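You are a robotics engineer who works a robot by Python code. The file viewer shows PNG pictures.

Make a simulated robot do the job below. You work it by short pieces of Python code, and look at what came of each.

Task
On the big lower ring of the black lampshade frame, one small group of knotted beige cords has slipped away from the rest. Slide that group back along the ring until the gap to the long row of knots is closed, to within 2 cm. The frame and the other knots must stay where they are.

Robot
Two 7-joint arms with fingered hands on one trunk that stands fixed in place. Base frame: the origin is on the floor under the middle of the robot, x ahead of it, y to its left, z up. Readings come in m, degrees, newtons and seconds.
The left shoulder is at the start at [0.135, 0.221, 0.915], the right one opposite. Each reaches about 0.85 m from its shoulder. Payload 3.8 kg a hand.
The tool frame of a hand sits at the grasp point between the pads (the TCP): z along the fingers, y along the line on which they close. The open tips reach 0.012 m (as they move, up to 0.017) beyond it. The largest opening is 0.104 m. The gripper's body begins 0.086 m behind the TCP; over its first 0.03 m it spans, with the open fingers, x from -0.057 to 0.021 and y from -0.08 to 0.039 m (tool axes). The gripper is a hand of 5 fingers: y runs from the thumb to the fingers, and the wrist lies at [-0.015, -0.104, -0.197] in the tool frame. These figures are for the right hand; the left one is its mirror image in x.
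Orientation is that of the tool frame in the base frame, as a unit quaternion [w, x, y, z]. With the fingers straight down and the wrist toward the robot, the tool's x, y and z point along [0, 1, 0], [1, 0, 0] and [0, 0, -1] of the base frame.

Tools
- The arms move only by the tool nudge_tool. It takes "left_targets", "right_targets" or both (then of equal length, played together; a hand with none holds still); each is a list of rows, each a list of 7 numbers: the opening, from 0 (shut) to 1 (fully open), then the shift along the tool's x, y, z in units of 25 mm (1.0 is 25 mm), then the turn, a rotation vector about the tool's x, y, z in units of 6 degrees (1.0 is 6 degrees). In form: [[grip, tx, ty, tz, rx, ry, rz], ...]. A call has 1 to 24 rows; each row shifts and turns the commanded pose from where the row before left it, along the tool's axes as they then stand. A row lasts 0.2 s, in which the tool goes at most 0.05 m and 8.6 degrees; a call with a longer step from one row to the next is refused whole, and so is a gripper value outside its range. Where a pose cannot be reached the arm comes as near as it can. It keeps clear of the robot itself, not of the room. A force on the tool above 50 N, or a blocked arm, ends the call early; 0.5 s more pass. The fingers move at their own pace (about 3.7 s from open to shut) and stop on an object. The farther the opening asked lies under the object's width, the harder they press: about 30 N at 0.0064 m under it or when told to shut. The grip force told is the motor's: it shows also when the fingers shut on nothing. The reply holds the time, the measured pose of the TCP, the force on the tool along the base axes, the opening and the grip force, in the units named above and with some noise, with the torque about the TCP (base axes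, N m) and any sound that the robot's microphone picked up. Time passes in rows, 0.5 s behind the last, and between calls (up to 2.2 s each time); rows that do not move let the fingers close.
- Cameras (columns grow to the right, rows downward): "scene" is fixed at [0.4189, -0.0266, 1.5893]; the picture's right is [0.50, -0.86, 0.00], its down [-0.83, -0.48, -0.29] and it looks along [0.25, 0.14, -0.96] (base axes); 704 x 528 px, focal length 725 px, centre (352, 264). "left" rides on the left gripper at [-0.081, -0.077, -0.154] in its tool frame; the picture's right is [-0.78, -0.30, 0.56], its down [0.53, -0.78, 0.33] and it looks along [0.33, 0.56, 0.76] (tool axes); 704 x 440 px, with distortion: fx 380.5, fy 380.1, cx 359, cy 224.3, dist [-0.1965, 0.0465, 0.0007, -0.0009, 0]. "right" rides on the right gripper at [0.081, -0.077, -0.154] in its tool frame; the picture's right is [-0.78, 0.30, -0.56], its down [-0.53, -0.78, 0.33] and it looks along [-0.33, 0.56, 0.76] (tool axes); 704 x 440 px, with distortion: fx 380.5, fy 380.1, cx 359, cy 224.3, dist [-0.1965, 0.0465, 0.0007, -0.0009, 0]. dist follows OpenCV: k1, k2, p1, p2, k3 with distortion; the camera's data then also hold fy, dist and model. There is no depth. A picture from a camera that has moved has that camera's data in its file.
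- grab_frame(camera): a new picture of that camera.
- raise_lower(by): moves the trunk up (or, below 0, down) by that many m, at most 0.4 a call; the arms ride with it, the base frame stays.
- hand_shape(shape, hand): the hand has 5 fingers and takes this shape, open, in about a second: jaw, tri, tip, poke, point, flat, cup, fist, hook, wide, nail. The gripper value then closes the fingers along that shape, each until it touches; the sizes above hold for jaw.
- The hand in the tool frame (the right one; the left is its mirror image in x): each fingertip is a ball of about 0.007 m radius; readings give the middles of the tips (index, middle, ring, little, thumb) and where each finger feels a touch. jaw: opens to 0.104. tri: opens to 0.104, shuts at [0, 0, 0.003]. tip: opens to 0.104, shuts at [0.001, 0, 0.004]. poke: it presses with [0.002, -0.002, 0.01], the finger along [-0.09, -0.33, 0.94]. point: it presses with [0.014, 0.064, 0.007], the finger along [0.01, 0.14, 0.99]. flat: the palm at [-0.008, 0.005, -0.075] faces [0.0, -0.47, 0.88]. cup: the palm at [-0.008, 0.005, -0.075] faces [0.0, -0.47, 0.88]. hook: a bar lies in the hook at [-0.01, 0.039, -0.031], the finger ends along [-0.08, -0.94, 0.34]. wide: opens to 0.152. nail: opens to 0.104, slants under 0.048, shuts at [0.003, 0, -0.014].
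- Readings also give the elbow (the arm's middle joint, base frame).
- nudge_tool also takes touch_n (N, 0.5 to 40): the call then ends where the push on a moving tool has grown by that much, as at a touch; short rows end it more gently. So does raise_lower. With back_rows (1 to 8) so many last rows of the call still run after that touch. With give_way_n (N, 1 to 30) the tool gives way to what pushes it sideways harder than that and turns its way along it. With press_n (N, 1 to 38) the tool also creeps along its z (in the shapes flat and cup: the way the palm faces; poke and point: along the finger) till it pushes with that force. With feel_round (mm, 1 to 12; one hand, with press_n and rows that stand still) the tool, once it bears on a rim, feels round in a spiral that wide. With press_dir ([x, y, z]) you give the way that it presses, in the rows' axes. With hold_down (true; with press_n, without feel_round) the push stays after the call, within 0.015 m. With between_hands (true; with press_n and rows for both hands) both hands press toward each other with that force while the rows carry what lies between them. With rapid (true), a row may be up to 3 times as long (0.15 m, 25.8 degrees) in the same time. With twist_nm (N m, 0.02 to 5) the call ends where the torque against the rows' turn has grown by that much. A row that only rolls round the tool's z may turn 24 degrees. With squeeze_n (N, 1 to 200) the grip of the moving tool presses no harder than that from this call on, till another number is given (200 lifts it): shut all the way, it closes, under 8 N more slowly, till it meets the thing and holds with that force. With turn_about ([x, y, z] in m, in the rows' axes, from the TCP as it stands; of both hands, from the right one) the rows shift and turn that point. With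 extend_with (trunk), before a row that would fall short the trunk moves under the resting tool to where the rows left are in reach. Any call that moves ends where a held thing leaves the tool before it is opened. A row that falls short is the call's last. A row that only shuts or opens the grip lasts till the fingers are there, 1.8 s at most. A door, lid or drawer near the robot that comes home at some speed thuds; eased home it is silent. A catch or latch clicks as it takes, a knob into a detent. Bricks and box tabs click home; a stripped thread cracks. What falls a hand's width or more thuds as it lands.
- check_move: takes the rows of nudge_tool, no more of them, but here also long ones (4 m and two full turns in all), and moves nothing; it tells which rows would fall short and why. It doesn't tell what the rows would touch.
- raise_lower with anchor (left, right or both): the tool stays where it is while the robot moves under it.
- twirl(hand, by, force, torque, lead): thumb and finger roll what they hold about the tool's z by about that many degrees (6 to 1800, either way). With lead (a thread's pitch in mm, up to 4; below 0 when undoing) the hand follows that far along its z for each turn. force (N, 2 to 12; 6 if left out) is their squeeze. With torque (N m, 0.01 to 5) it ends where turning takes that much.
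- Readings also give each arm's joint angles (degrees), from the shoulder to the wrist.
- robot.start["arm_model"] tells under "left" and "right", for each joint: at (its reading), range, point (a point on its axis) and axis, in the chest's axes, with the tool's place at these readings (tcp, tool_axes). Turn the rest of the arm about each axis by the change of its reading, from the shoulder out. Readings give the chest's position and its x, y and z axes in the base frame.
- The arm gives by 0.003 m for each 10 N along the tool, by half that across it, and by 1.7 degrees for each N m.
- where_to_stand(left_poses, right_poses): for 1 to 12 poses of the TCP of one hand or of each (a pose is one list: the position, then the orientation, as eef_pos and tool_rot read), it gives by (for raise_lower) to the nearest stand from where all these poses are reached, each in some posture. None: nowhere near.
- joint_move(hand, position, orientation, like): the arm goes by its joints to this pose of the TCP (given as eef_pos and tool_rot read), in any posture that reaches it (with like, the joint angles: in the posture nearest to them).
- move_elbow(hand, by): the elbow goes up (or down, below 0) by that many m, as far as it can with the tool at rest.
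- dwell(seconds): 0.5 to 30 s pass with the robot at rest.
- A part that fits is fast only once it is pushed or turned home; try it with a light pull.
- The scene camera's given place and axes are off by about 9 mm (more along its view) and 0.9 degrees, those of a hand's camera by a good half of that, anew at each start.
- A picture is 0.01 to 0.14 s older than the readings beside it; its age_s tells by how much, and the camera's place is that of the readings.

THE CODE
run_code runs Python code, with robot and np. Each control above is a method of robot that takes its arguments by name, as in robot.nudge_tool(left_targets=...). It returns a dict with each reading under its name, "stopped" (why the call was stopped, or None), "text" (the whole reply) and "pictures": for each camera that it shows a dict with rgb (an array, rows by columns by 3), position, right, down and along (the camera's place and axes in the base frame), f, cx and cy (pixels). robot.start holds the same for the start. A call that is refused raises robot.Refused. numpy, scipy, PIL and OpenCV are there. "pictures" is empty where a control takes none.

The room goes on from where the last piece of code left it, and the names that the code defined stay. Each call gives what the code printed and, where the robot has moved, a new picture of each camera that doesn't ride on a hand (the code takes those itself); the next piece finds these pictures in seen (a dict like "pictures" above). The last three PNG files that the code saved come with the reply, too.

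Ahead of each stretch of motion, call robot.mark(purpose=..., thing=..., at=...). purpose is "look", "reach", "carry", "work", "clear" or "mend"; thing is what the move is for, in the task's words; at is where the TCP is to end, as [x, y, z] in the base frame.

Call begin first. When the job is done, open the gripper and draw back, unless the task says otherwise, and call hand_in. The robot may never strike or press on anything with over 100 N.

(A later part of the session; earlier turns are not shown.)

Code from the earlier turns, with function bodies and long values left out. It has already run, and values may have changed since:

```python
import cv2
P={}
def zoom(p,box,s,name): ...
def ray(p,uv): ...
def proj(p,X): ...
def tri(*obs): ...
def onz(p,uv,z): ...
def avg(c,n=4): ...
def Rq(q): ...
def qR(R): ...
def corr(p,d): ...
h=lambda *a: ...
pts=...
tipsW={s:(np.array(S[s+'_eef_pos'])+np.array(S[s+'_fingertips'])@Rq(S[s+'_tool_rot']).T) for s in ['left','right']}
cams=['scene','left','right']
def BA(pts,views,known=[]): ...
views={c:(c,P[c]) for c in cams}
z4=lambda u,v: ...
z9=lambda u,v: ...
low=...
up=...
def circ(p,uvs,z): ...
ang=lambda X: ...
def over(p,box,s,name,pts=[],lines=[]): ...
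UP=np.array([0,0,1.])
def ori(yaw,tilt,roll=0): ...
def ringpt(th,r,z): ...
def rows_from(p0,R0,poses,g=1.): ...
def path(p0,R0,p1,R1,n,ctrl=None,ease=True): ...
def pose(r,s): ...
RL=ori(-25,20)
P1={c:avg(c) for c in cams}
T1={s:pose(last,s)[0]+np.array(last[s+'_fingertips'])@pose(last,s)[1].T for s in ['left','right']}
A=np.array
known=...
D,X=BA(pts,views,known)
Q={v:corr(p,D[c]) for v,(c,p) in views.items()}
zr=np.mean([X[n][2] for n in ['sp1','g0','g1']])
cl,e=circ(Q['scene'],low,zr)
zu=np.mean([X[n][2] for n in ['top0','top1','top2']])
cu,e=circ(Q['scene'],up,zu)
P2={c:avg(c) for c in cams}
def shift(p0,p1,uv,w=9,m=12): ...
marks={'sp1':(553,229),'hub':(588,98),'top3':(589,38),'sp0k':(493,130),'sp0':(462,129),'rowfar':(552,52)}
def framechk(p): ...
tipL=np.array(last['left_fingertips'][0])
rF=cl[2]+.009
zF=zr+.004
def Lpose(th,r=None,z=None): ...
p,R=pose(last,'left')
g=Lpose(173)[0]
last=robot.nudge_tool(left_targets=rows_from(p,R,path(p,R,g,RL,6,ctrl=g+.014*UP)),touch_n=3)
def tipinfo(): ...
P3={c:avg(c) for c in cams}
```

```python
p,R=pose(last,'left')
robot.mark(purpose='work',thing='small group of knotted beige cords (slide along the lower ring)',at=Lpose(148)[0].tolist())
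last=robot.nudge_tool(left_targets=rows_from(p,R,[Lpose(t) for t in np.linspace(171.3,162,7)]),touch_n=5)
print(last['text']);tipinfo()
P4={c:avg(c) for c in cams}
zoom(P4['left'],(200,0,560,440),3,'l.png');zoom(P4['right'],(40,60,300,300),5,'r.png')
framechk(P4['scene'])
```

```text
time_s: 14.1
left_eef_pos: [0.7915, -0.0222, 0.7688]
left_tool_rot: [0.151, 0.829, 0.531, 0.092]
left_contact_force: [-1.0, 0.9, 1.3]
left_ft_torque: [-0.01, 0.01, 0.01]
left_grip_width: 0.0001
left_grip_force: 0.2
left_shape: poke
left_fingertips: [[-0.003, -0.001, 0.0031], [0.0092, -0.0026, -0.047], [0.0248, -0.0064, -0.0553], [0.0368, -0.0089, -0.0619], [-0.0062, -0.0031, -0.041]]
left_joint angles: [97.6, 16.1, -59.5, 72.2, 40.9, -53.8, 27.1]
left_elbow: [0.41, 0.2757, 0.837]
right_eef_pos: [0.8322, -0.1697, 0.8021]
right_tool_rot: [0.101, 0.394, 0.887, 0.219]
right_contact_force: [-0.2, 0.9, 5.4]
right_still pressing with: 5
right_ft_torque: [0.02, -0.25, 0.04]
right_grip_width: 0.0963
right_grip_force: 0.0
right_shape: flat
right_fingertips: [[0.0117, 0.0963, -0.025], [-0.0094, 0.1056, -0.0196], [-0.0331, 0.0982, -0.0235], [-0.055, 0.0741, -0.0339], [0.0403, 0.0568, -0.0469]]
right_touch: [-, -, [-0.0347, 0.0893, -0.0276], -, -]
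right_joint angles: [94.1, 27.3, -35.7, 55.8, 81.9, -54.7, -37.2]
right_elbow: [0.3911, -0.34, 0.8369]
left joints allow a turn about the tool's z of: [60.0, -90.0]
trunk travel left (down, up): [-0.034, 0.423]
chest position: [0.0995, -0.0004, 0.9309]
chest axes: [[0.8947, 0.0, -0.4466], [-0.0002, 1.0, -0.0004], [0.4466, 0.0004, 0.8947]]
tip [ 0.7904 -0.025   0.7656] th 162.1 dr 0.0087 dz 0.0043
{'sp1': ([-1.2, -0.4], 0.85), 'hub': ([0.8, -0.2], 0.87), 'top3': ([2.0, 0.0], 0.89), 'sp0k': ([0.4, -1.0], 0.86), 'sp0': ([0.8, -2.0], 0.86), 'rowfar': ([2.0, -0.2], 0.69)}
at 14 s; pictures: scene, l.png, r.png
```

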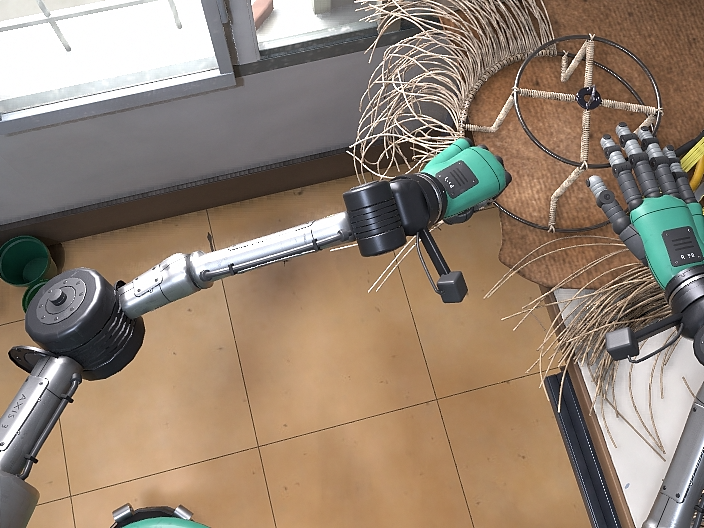

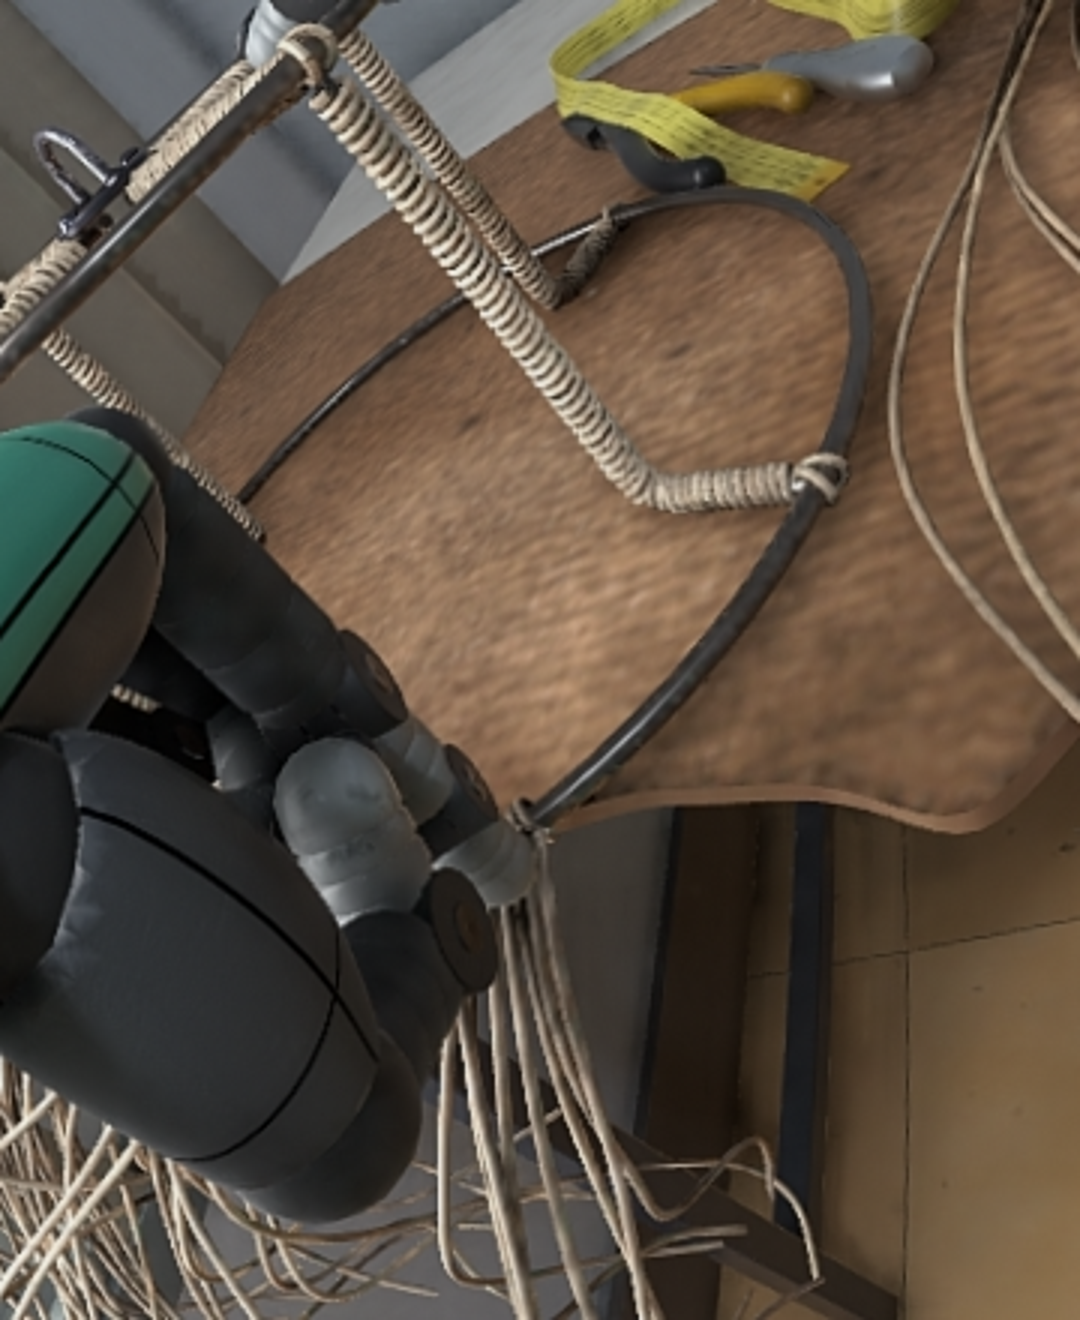

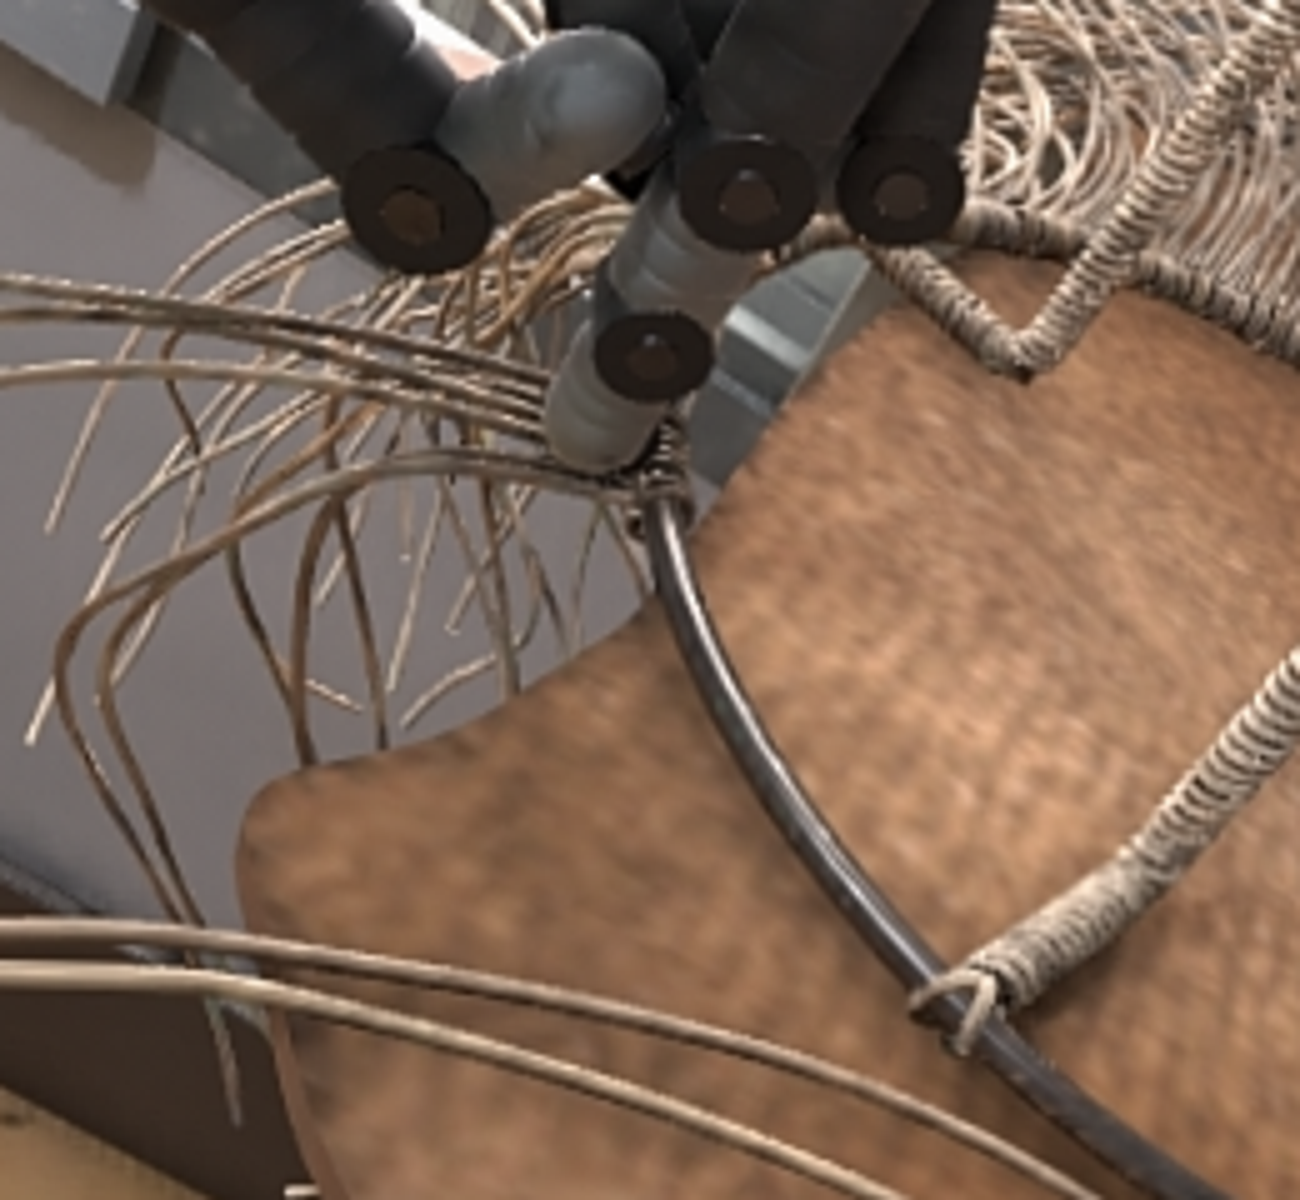

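```python
Q4={c:corr(P4[c],D[c]) for c in cams}
p,R=pose(last,'right')
W=p+np.array(last['right_fingertips']+[last['right_touch'][2]])@R.T
print(W.round(4),np.hypot(*(W[:,:2]-cu[:2]).T).round(4))
print('palm normal',R@[0,-.47,.88], 'x axis',R[:,0])
zr5=lambda u,v:A([40+u/5,60+v/5]); zl3=lambda u,v:A([200+u/3,v/3])
g0=tri((Q4['right'],zr5(662,512)),(Q4['left'],zl3(533,820)));print('g0',g0,ang(g0[0]))
print('sp1',tri((Q4['right'],zr5(968,1008)),(Q4['left'],zl3(818,478)),(Q4['scene'],pts['sp1'][1]['scene']+[-1.2,-.4])))
print('tip',tri((Q4['right'],zr5(597,422)),(Q4['left'],zl3(494,862))))
pl,Rl=pose(last,'left');TL=pl+np.array(last['left_fingertips'])@Rl.T
ringL=np.array([ringpt(t,cl[2],zr) for t in range(0,361,3)])
ringU=np.array([[cu[0]+cu[2]*np.cos(t),cu[1]+cu[2]*np.sin(t),zu] for t in np.radians(range(0,361,3))])
over(Q4['right'],(110,100,220,200),12,'r.png',[(TL[0],.007)],[ringL])
over(Q4['left'],(320,230,430,340),11,'l.png',[(TL[0],.007)],[ringL])
over(Q4['scene'],(500,20,704,240),6,'s.png',[(w,.007) for w in W],[ringU])
```

```text
[[ 0.8786 -0.1116  0.8692]
 [ 0.9007 -0.12    0.8689]
 [ 0.9104 -0.1433  0.869 ]
 [ 0.9056 -0.177   0.8671]
 [ 0.8259 -0.1205  0.8699]
 [ 0.9042 -0.151   0.8685]] [0.0571 0.0536 0.0747 0.1088 0.1043 0.0831]
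palm normal [ 0.00181872 -0.00722426 -0.99761942] x axis [-0.66918125  0.74306991 -0.0066009 ]
g0 (array([ 0.79616037, -0.0348111 ,  0.76107465]), [np.float64(0.00042413582751127935), np.float64(0.000424135827511261)]) 165.50162079229514
sp1 (array([ 0.80241919, -0.11306624,  0.76033024]), [np.float64(0.000661985208813625), np.float64(0.0001411639513730035), np.float64(0.0007035783370482028)])
tip (array([ 0.787627  , -0.02620359,  0.76751305]), [np.float64(0.0007346069905758607), np.float64(0.0007346069905758462)])
at 14 s; pictures: r.png, l.png, s.png
```

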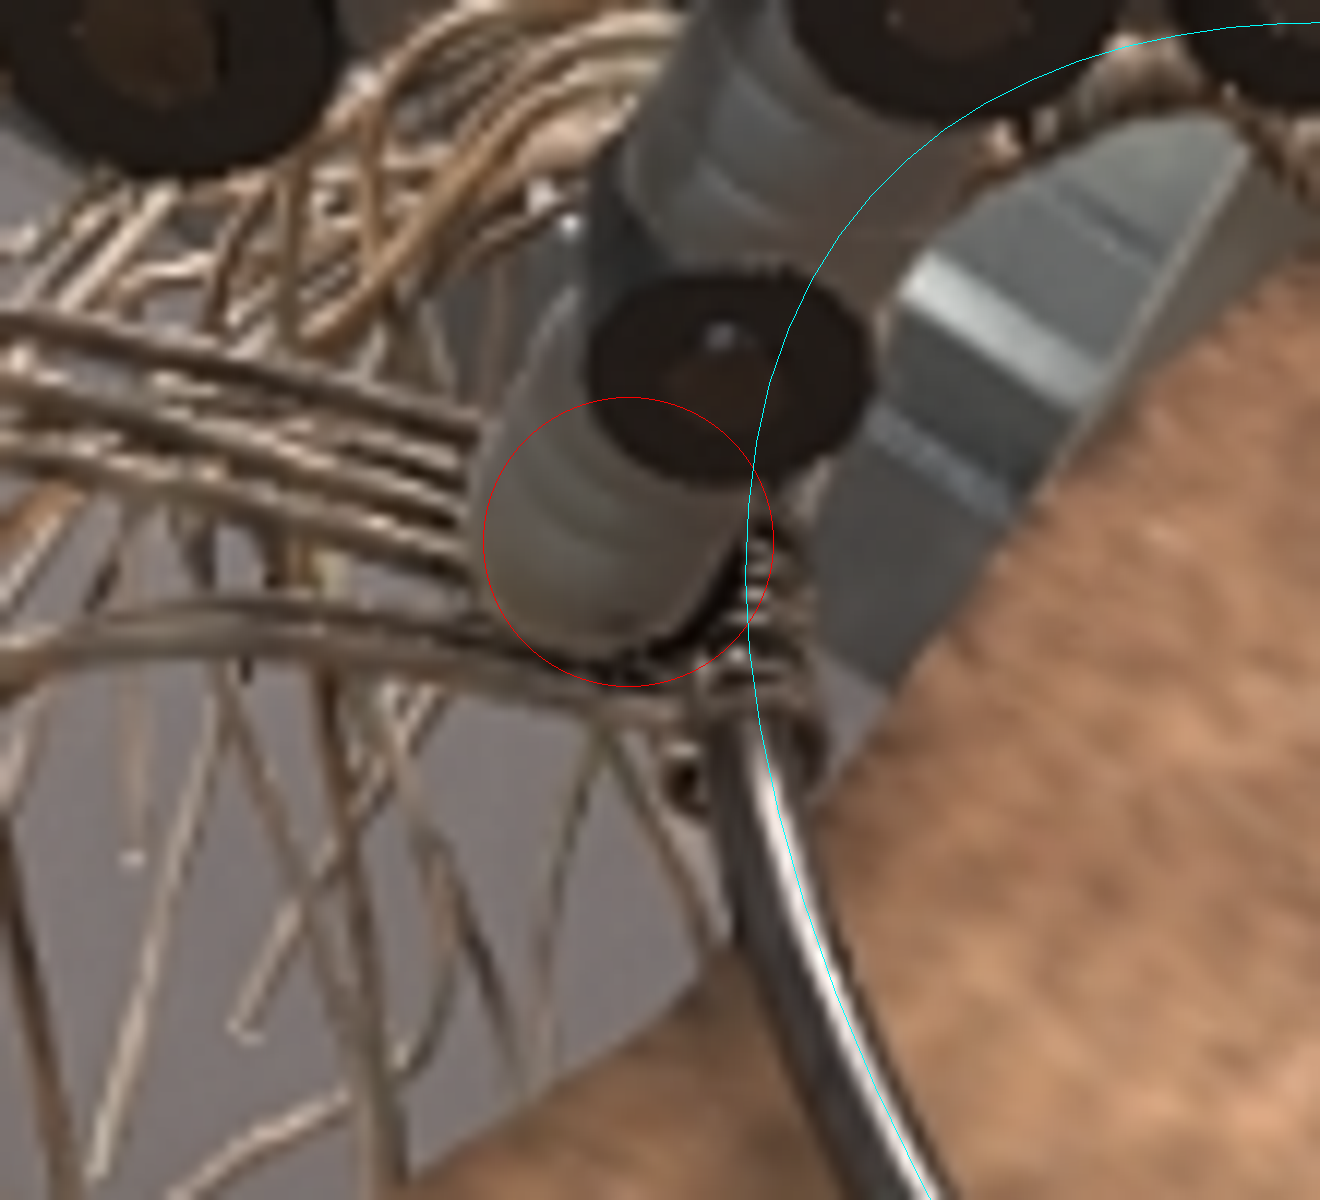

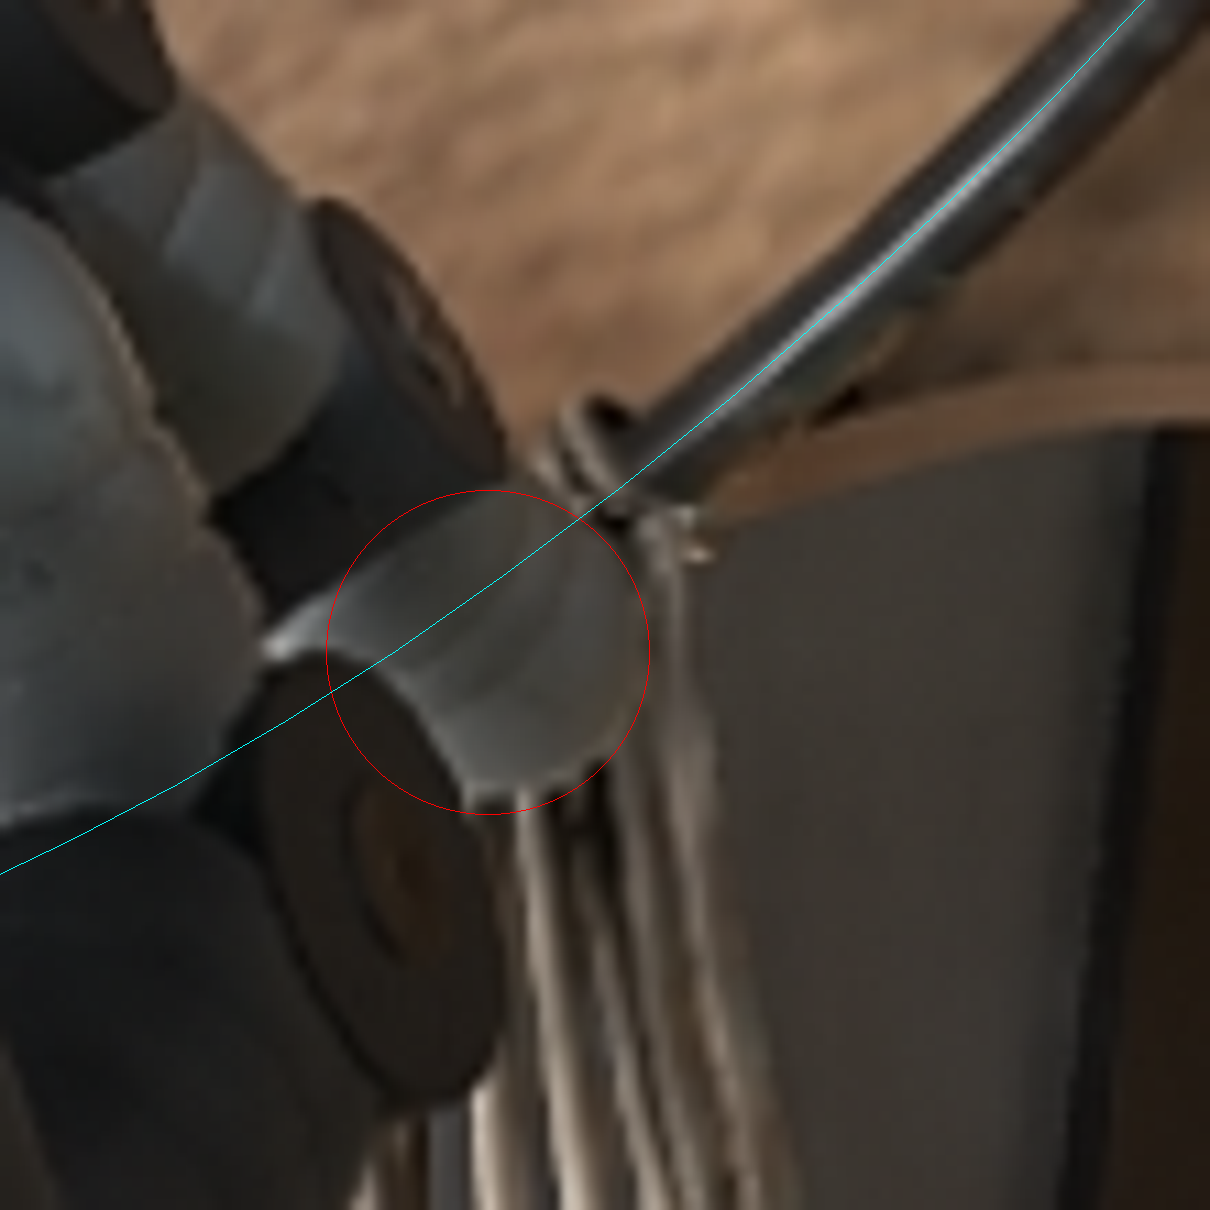

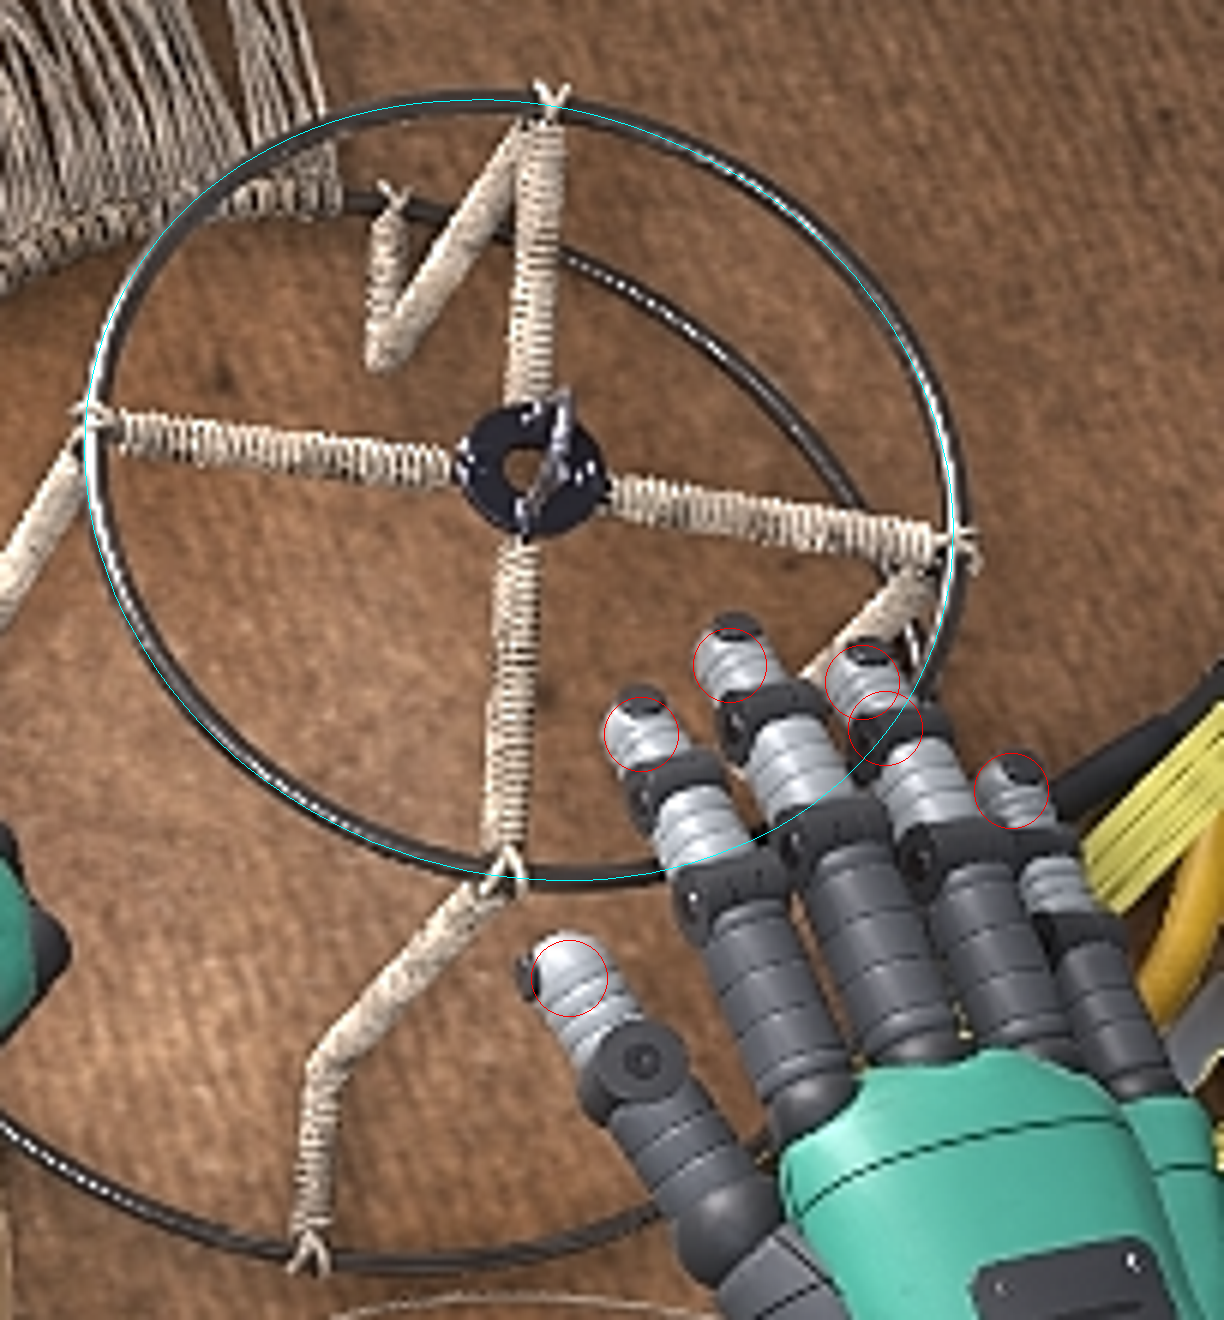

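```python
cl0=cl.copy(); cl=cl+[.0005,-.0003,0]
robot.mark(purpose='work',thing='black lampshade frame (hold it steady)',at=last['right_eef_pos'])
last=robot.nudge_tool(right_targets=[[1,0,0,0,0,0,0]]*4,press_n=12,hold_down=True)
keys=['stopped','left_contact_force','left_mean force','left_touch','right_eef_pos','right_contact_force','right_touch','right_still pressing with']
def show(): print({k:last.get(k) for k in keys if k in last},last['left_fingertips'][0]);tipinfo()
show()
p,R=pose(last,'left');R0=cl[2]
way=[Lpose(162.3,R0+.009,zr+.009),Lpose(163.5,R0+.008,zr+.015),Lpose(166.5,R0+.004,zr+.018),Lpose(169.5,R0,zr+.017),Lpose(170.7,R0-.002,zr+.014)]
robot.mark(purpose='mend',thing='small group of knotted beige cords',at=Lpose(170.7,R0-.002,zr+.008)[0].tolist())
last=robot.nudge_tool(left_targets=rows_from(p,R,way));show()
p,R=pose(last,'left')
last=robot.nudge_tool(left_targets=rows_from(p,R,[Lpose(170.7,R0-.002,zr+z) for z in np.linspace(.0128,.005,7)]),touch_n=1.5);show()
P5={c:avg(c) for c in cams}
zoom(P5['left'],(300,210,460,370),7,'l.png');zoom(P5['right'],(100,100,240,220),9,'r.png')
framechk(P5['scene'])
```

```text
{'stopped': None, 'left_contact_force': [-1.1, 0.7, 1.0], 'left_mean force': [-1.2, -0.05, 1.18], 'right_eef_pos': [0.8313, -0.1685, 0.7997], 'right_contact_force': [1.2, 1.6, 9.2], 'right_touch': [[0.0112, 0.0738, -0.0376], None, [-0.034, 0.0896, -0.0297], None, None], 'right_still pressing with': 12} [-0.0017, -0.0007, 0.003]
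tip [ 0.7905 -0.0244  0.7654] th 161.8 dr 0.0093 dz 0.0041
{'stopped': None, 'left_contact_force': [0.5, -1.0, 0.6], 'right_eef_pos': [0.8337, -0.1675, 0.7999], 'right_contact_force': [2.2, 2.3, 12.4], 'right_touch': [[0.0103, 0.0742, -0.0377], None, [-0.0329, 0.0879, -0.0292], None, None], 'right_still pressing with': 12} [-0.0027, 0.0001, 0.003]
tip [ 0.7976 -0.0462  0.7749] th 170.4 dr -0.0029 dz 0.0136
{'stopped': "stopped in row 7 (left hand): the force on the tool changed by as much as was asked; the commanded pose now lies on the row's line, as far along as the tool got", 'left_contact_force': [0.3, -0.2, 1.0], 'left_touch': [[-0.0011, -0.0011, 0.009], None, None, None, None], 'right_eef_pos': [0.8327, -0.1676, 0.7993], 'right_contact_force': [2.5, 3.1, 10.4], 'right_touch': [[0.0129, 0.0724, -0.0395], None, [-0.0338, 0.0881, -0.0303], None, None], 'right_still pressing with': 12} [-0.002, 0.0016, 0.0026]
tip [ 0.7983 -0.0457  0.7696] th 170.1 dr -0.0035 dz 0.0083
{'sp1': ([-1.2, -0.6], 0.85), 'hub': ([1.4, 0.0], 0.85), 'top3': ([2.8, 0.0], 0.84), 'sp0k': ([1.0, -1.6], 0.86), 'sp0': ([1.0, -2.2], 0.84), 'rowfar': ([2.8, -0.6], 0.65)}
at 20 s; pictures: scene, l.png, r.png
```

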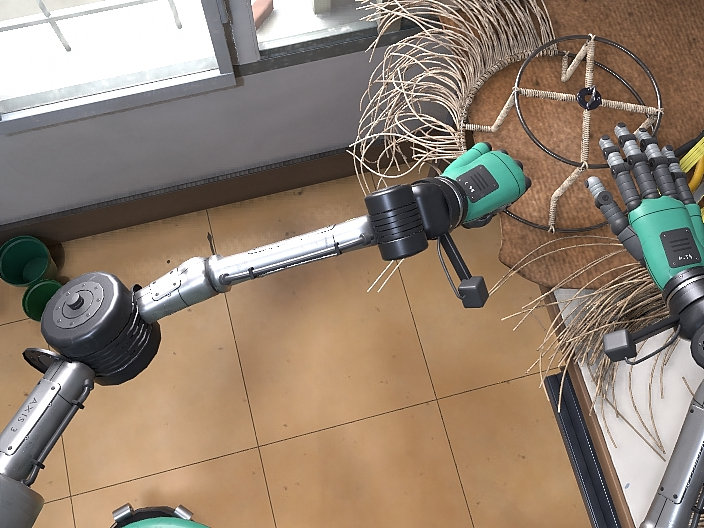

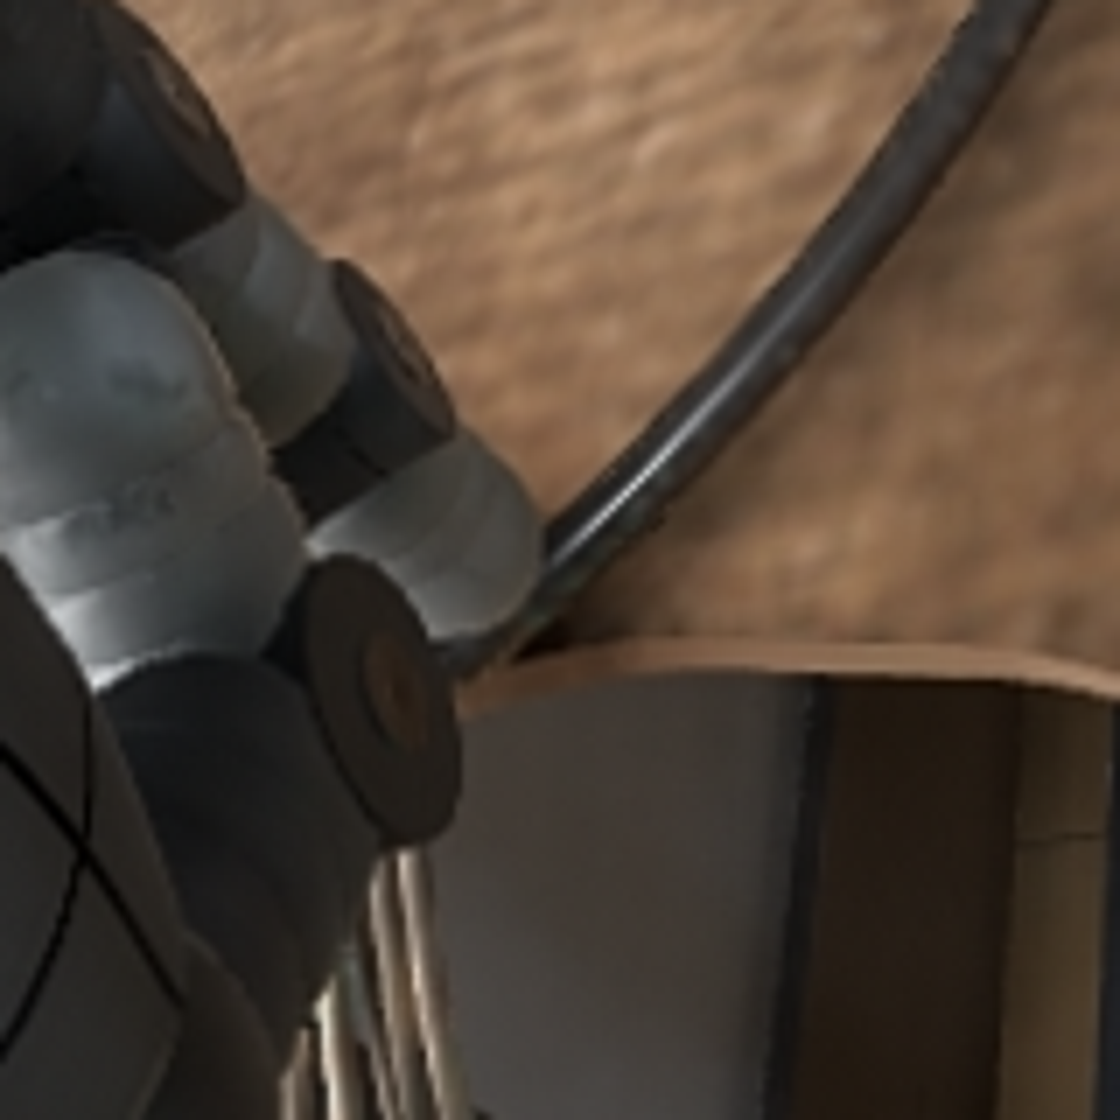

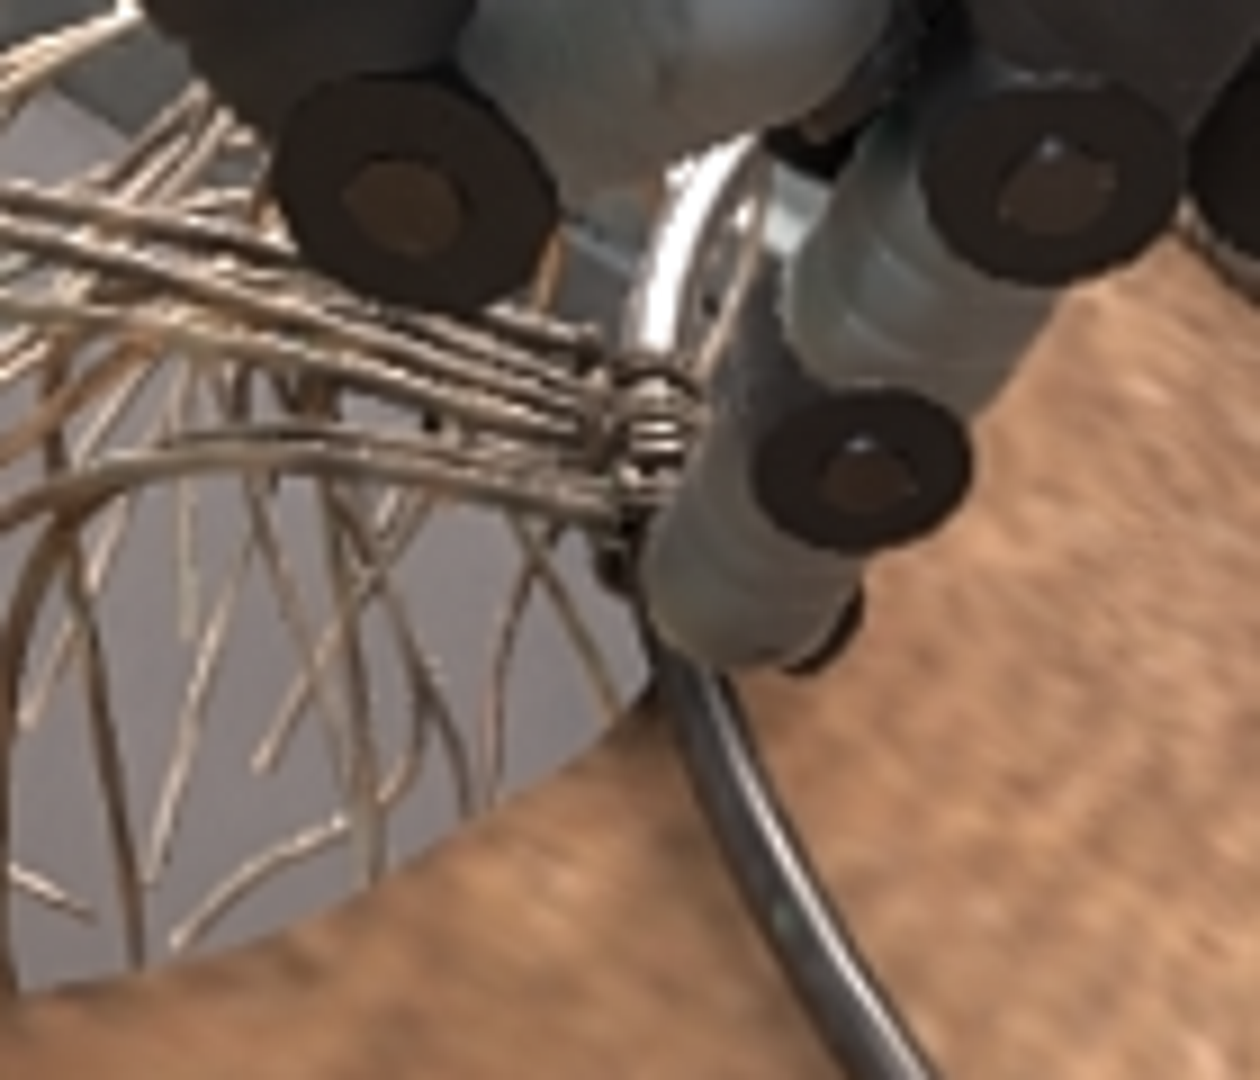

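```python
p,R=pose(last,'left')
robot.mark(purpose='work',thing='small group of knotted beige cords (slide along the lower ring)',at=Lpose(147,R0-.0015,zr+.008)[0].tolist())
last=robot.nudge_tool(left_targets=rows_from(p,R,[Lpose(t,R0-.0015,zr+.0078) for t in np.linspace(168.7,161,6)]),touch_n=10);show()
P6={c:avg(c) for c in cams}
zoom(P6['left'],(300,210,460,370),7,'l.png');zoom(P6['right'],(100,80,240,200),9,'r.png')
framechk(P6['scene'])
```

```text
{'stopped': None, 'left_contact_force': [0.3, -0.1, 2.9], 'left_touch': [[-0.0018, -0.0012, 0.0077], None, None, None, None], 'right_eef_pos': [0.8317, -0.168, 0.8007], 'right_contact_force': [2.8, 2.8, 10.9], 'right_touch': [[0.0114, 0.0739, -0.0378], None, [-0.0345, 0.0881, -0.0298], None, None], 'right_still pressing with': 12} [-0.0021, -0.0001, 0.0033]
tip [ 0.8011 -0.0246  0.7691] th 160.4 dr -0.0008 dz 0.0078
{'sp1': ([-1.2, -0.6], 0.84), 'hub': ([1.6, -0.2], 0.85), 'top3': ([3.2, 0.0], 0.9), 'sp0k': ([1.0, -1.6], 0.86), 'sp0': ([1.4, -2.8], 0.63), 'rowfar': ([3.0, -0.8], 0.64)}
at 22 s; pictures: scene, l.png, r.png
```

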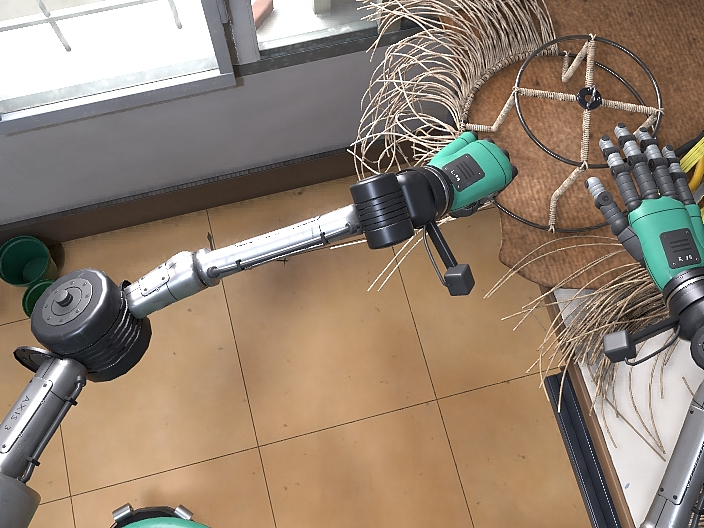

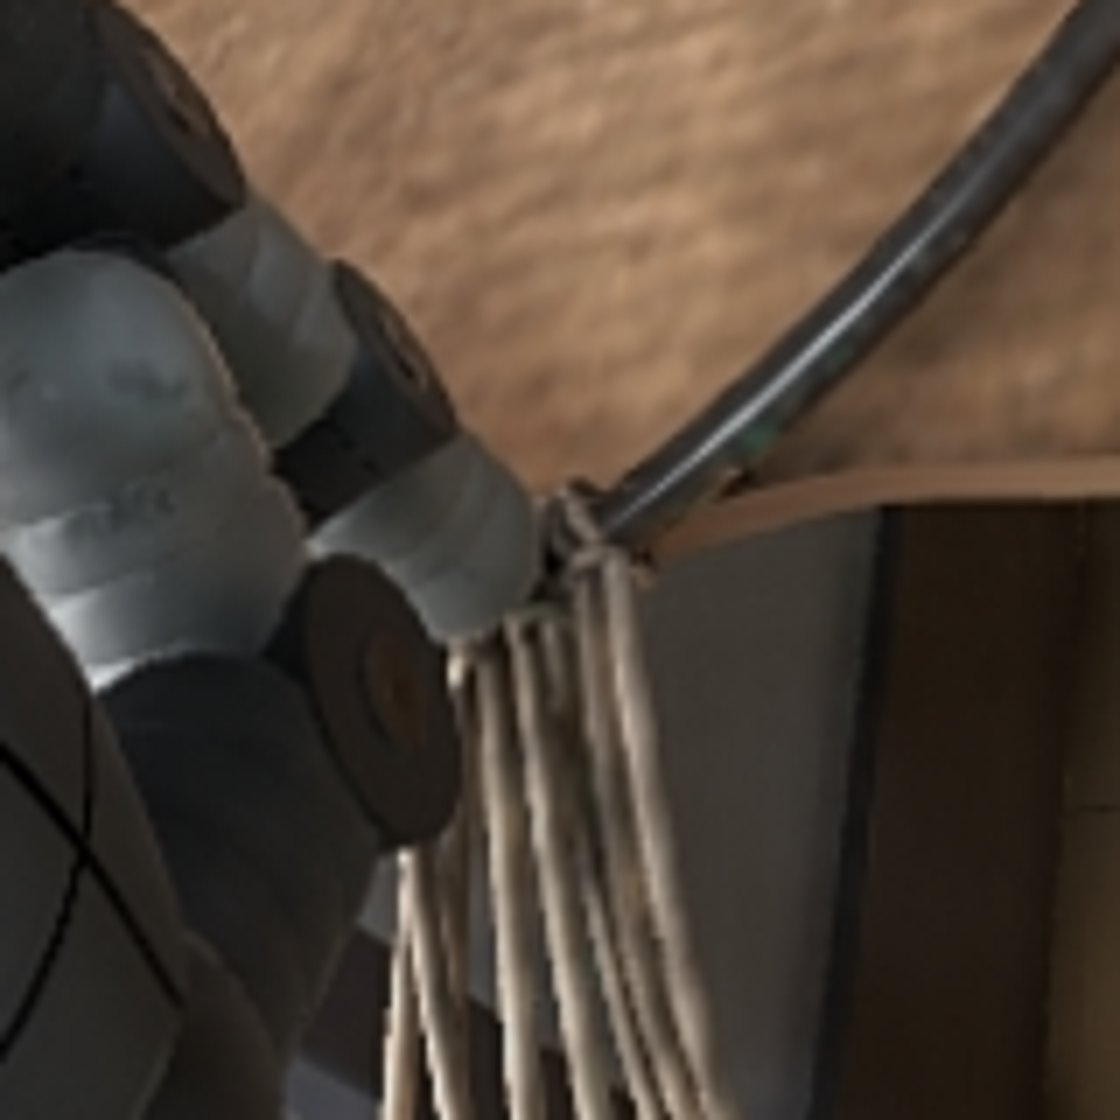

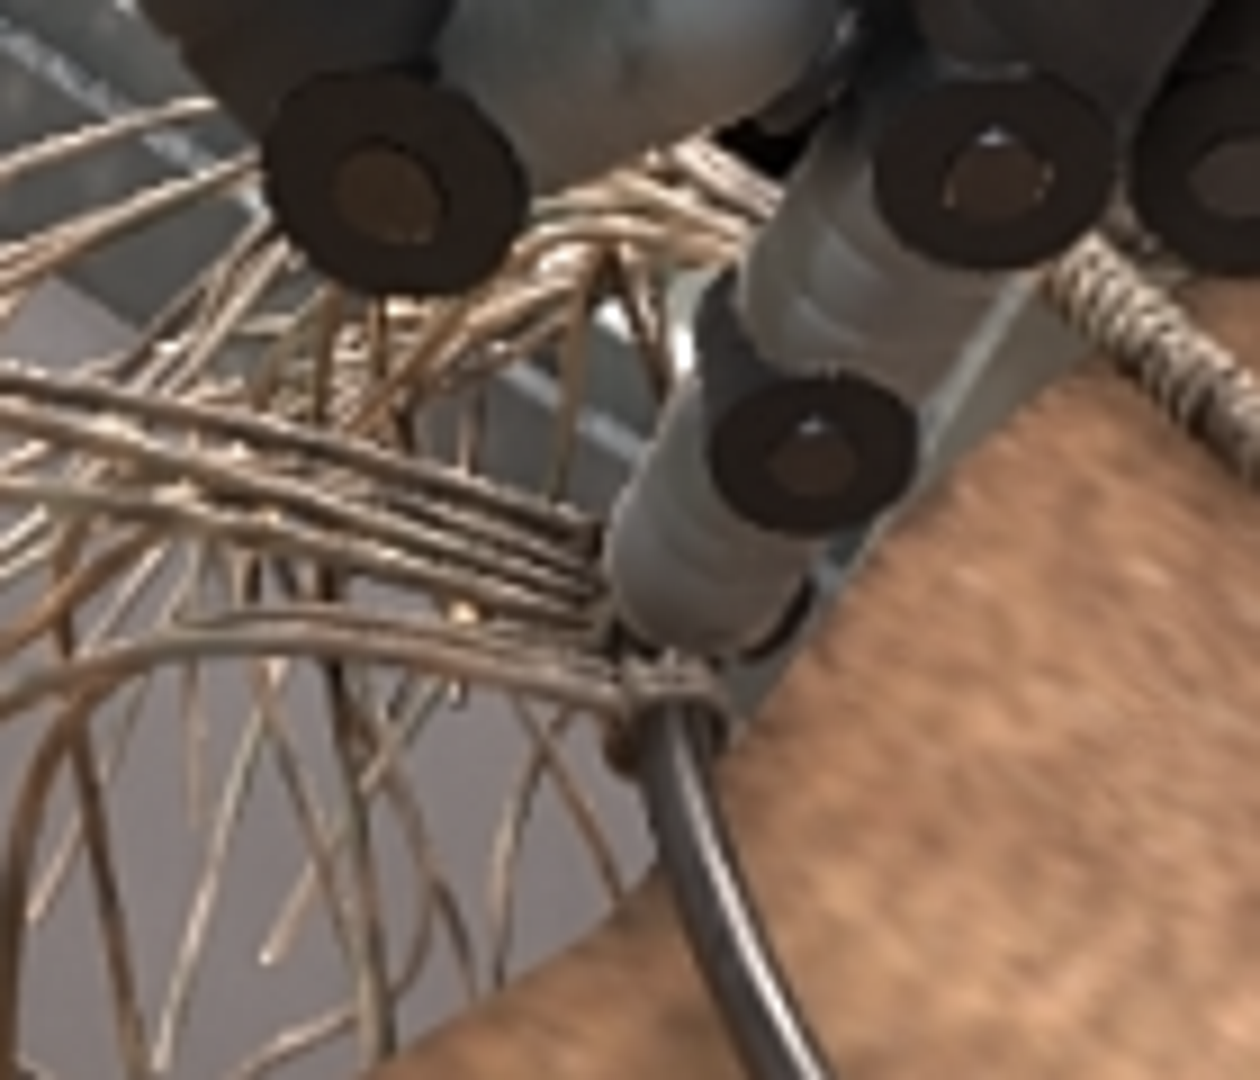

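```python
Q5={c:corr(P5[c],D[c]) for c in cams};Q6={c:corr(P6[c],D[c]) for c in cams}
zl=lambda u,v:A([300+u/7,210+v/7]); z5=lambda u,v:A([100+u/9,100+v/9]); z6=lambda u,v:A([100+u/9,80+v/9])
g=tri((Q6['left'],zl(600,530)),(Q6['right'],z6(672,722)));print('g0',g,ang(g[0]))
print('tip6',tri((Q6['left'],zl(455,555)),(Q6['right'],z6(697,565))))
print('tip5',tri((Q5['left'],zl(458,548)),(Q5['right'],z5(738,572))))
for n,(Pa,Pb) in {'45':(P4,P5),'56':(P5,P6)}.items():
    print(n,{k:shift(Pa['right'],Pb['right'],uv,w=8) for k,uv in {'corner':(92,217),'sp1':(233,261),'sp0k':(244,132),'cordbend':(125,153),'cordend':(55,185),'tape':(385,350),'loose':(100,248)}.items()})
for n,Pk in [('3',P3),('4',P4),('5',P5),('6',P6)]:
    print(n,shift(P['scene'],Pk['scene'],(376,291),w=9))
zoom(P5['right'],(0,0,352,300),4,'a.png');zoom(P6['right'],(0,0,352,300),4,'b.png')
print(last['text'])
```

```text
g0 (array([ 0.7990175 , -0.03365677,  0.76078247]), [np.float64(0.0003245594244752897), np.float64(0.00032455942447492746)]) 164.58720725285735
tip6 (array([ 0.80013247, -0.02577918,  0.76849425]), [np.float64(6.475762506105252e-06), np.float64(6.4757625061122726e-06)])
tip5 (array([ 0.7939753 , -0.04713458,  0.76985753]), [np.float64(3.966988345748105e-05), np.float64(3.96698834574454e-05)])
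45 {'corner': ([0.0, -2.6], 0.89), 'sp1': ([1.2, -1.2], 0.9), 'sp0k': ([12.0, 11.2], 0.3), 'cordbend': ([-0.4, -2.2], 0.72), 'cordend': ([-1.4, -1.4], 0.89), 'tape': ([1.8, 1.0], 0.98), 'loose': ([0.6, -3.0], 0.95)}
56 {'corner': ([0.6, 0.2], 0.97), 'sp1': ([0.6, -0.2], 0.97), 'sp0k': ([-1.2, 8.4], 0.72), 'cordbend': ([1.4, 0.4], 0.51), 'cordend': ([1.0, 1.2], 0.89), 'tape': ([0.2, -0.2], 0.99), 'loose': ([1.8, 0.0], 0.97)}
3 ([-0.2, -0.6], 0.95)
4 ([-2.0, -3.2], 0.61)
5 ([-2.2, -4.2], 0.91)
6 ([-2.2, -5.0], 0.95)
time_s: 21.9
left_eef_pos: [0.801, -0.0223, 0.7722]
left_tool_rot: [0.147, 0.83, 0.53, 0.093]
left_contact_force: [0.3, -0.1, 2.9]
left_ft_torque: [0.02, 0.01, -0.02]
left_grip_width: 0.0001
left_grip_force: 0.0
left_shape: poke
left_fingertips: [[-0.0021, -0.0001, 0.0033], [0.0092, -0.0026, -0.047], [0.0248, -0.0064, -0.0553], [0.0368, -0.0089, -0.0619], [-0.0062, -0.0031, -0.041]]
left_touch: [[-0.0018, -0.0012, 0.0077], -, -, -, -]
left_joint angles: [99.0, 14.2, -60.0, 68.0, 42.1, -52.8, 25.2]
left_elbow: [0.4144, 0.2689, 0.8448]
right_eef_pos: [0.8317, -0.168, 0.8007]
right_tool_rot: [0.105, 0.392, 0.886, 0.224]
right_contact_force: [2.8, 2.8, 10.9]
right_still pressing with: 12
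right_ft_torque: [0.05, -0.57, 0.14]
right_grip_width: 0.0963
right_grip_force: 0.1
right_shape: flat
right_fingertips: [[0.0121, 0.0962, -0.0245], [-0.0099, 0.1064, -0.0203], [-0.033, 0.0981, -0.0241], [-0.0551, 0.0748, -0.0359], [0.0403, 0.0568, -0.0469]]
right_touch: [[0.0114, 0.0739, -0.0378], -, [-0.0345, 0.0881, -0.0298], -, -]
right_joint angles: [93.0, 27.2, -35.2, 56.0, 82.1, -53.7, -38.2]
right_elbow: [0.3906, -0.3391, 0.8301]
left joints allow a turn about the tool's z of: [50.0, -80.0]
trunk travel left (down, up): [-0.034, 0.422]
chest position: [0.0974, 0.0003, 0.9337]
chest axes: [[0.8961, -0.0003, -0.4439], [0.0, 1.0, -0.0006], [0.4439, 0.0005, 0.8961]]
at 22 s; pictures: a.png, b.png
```

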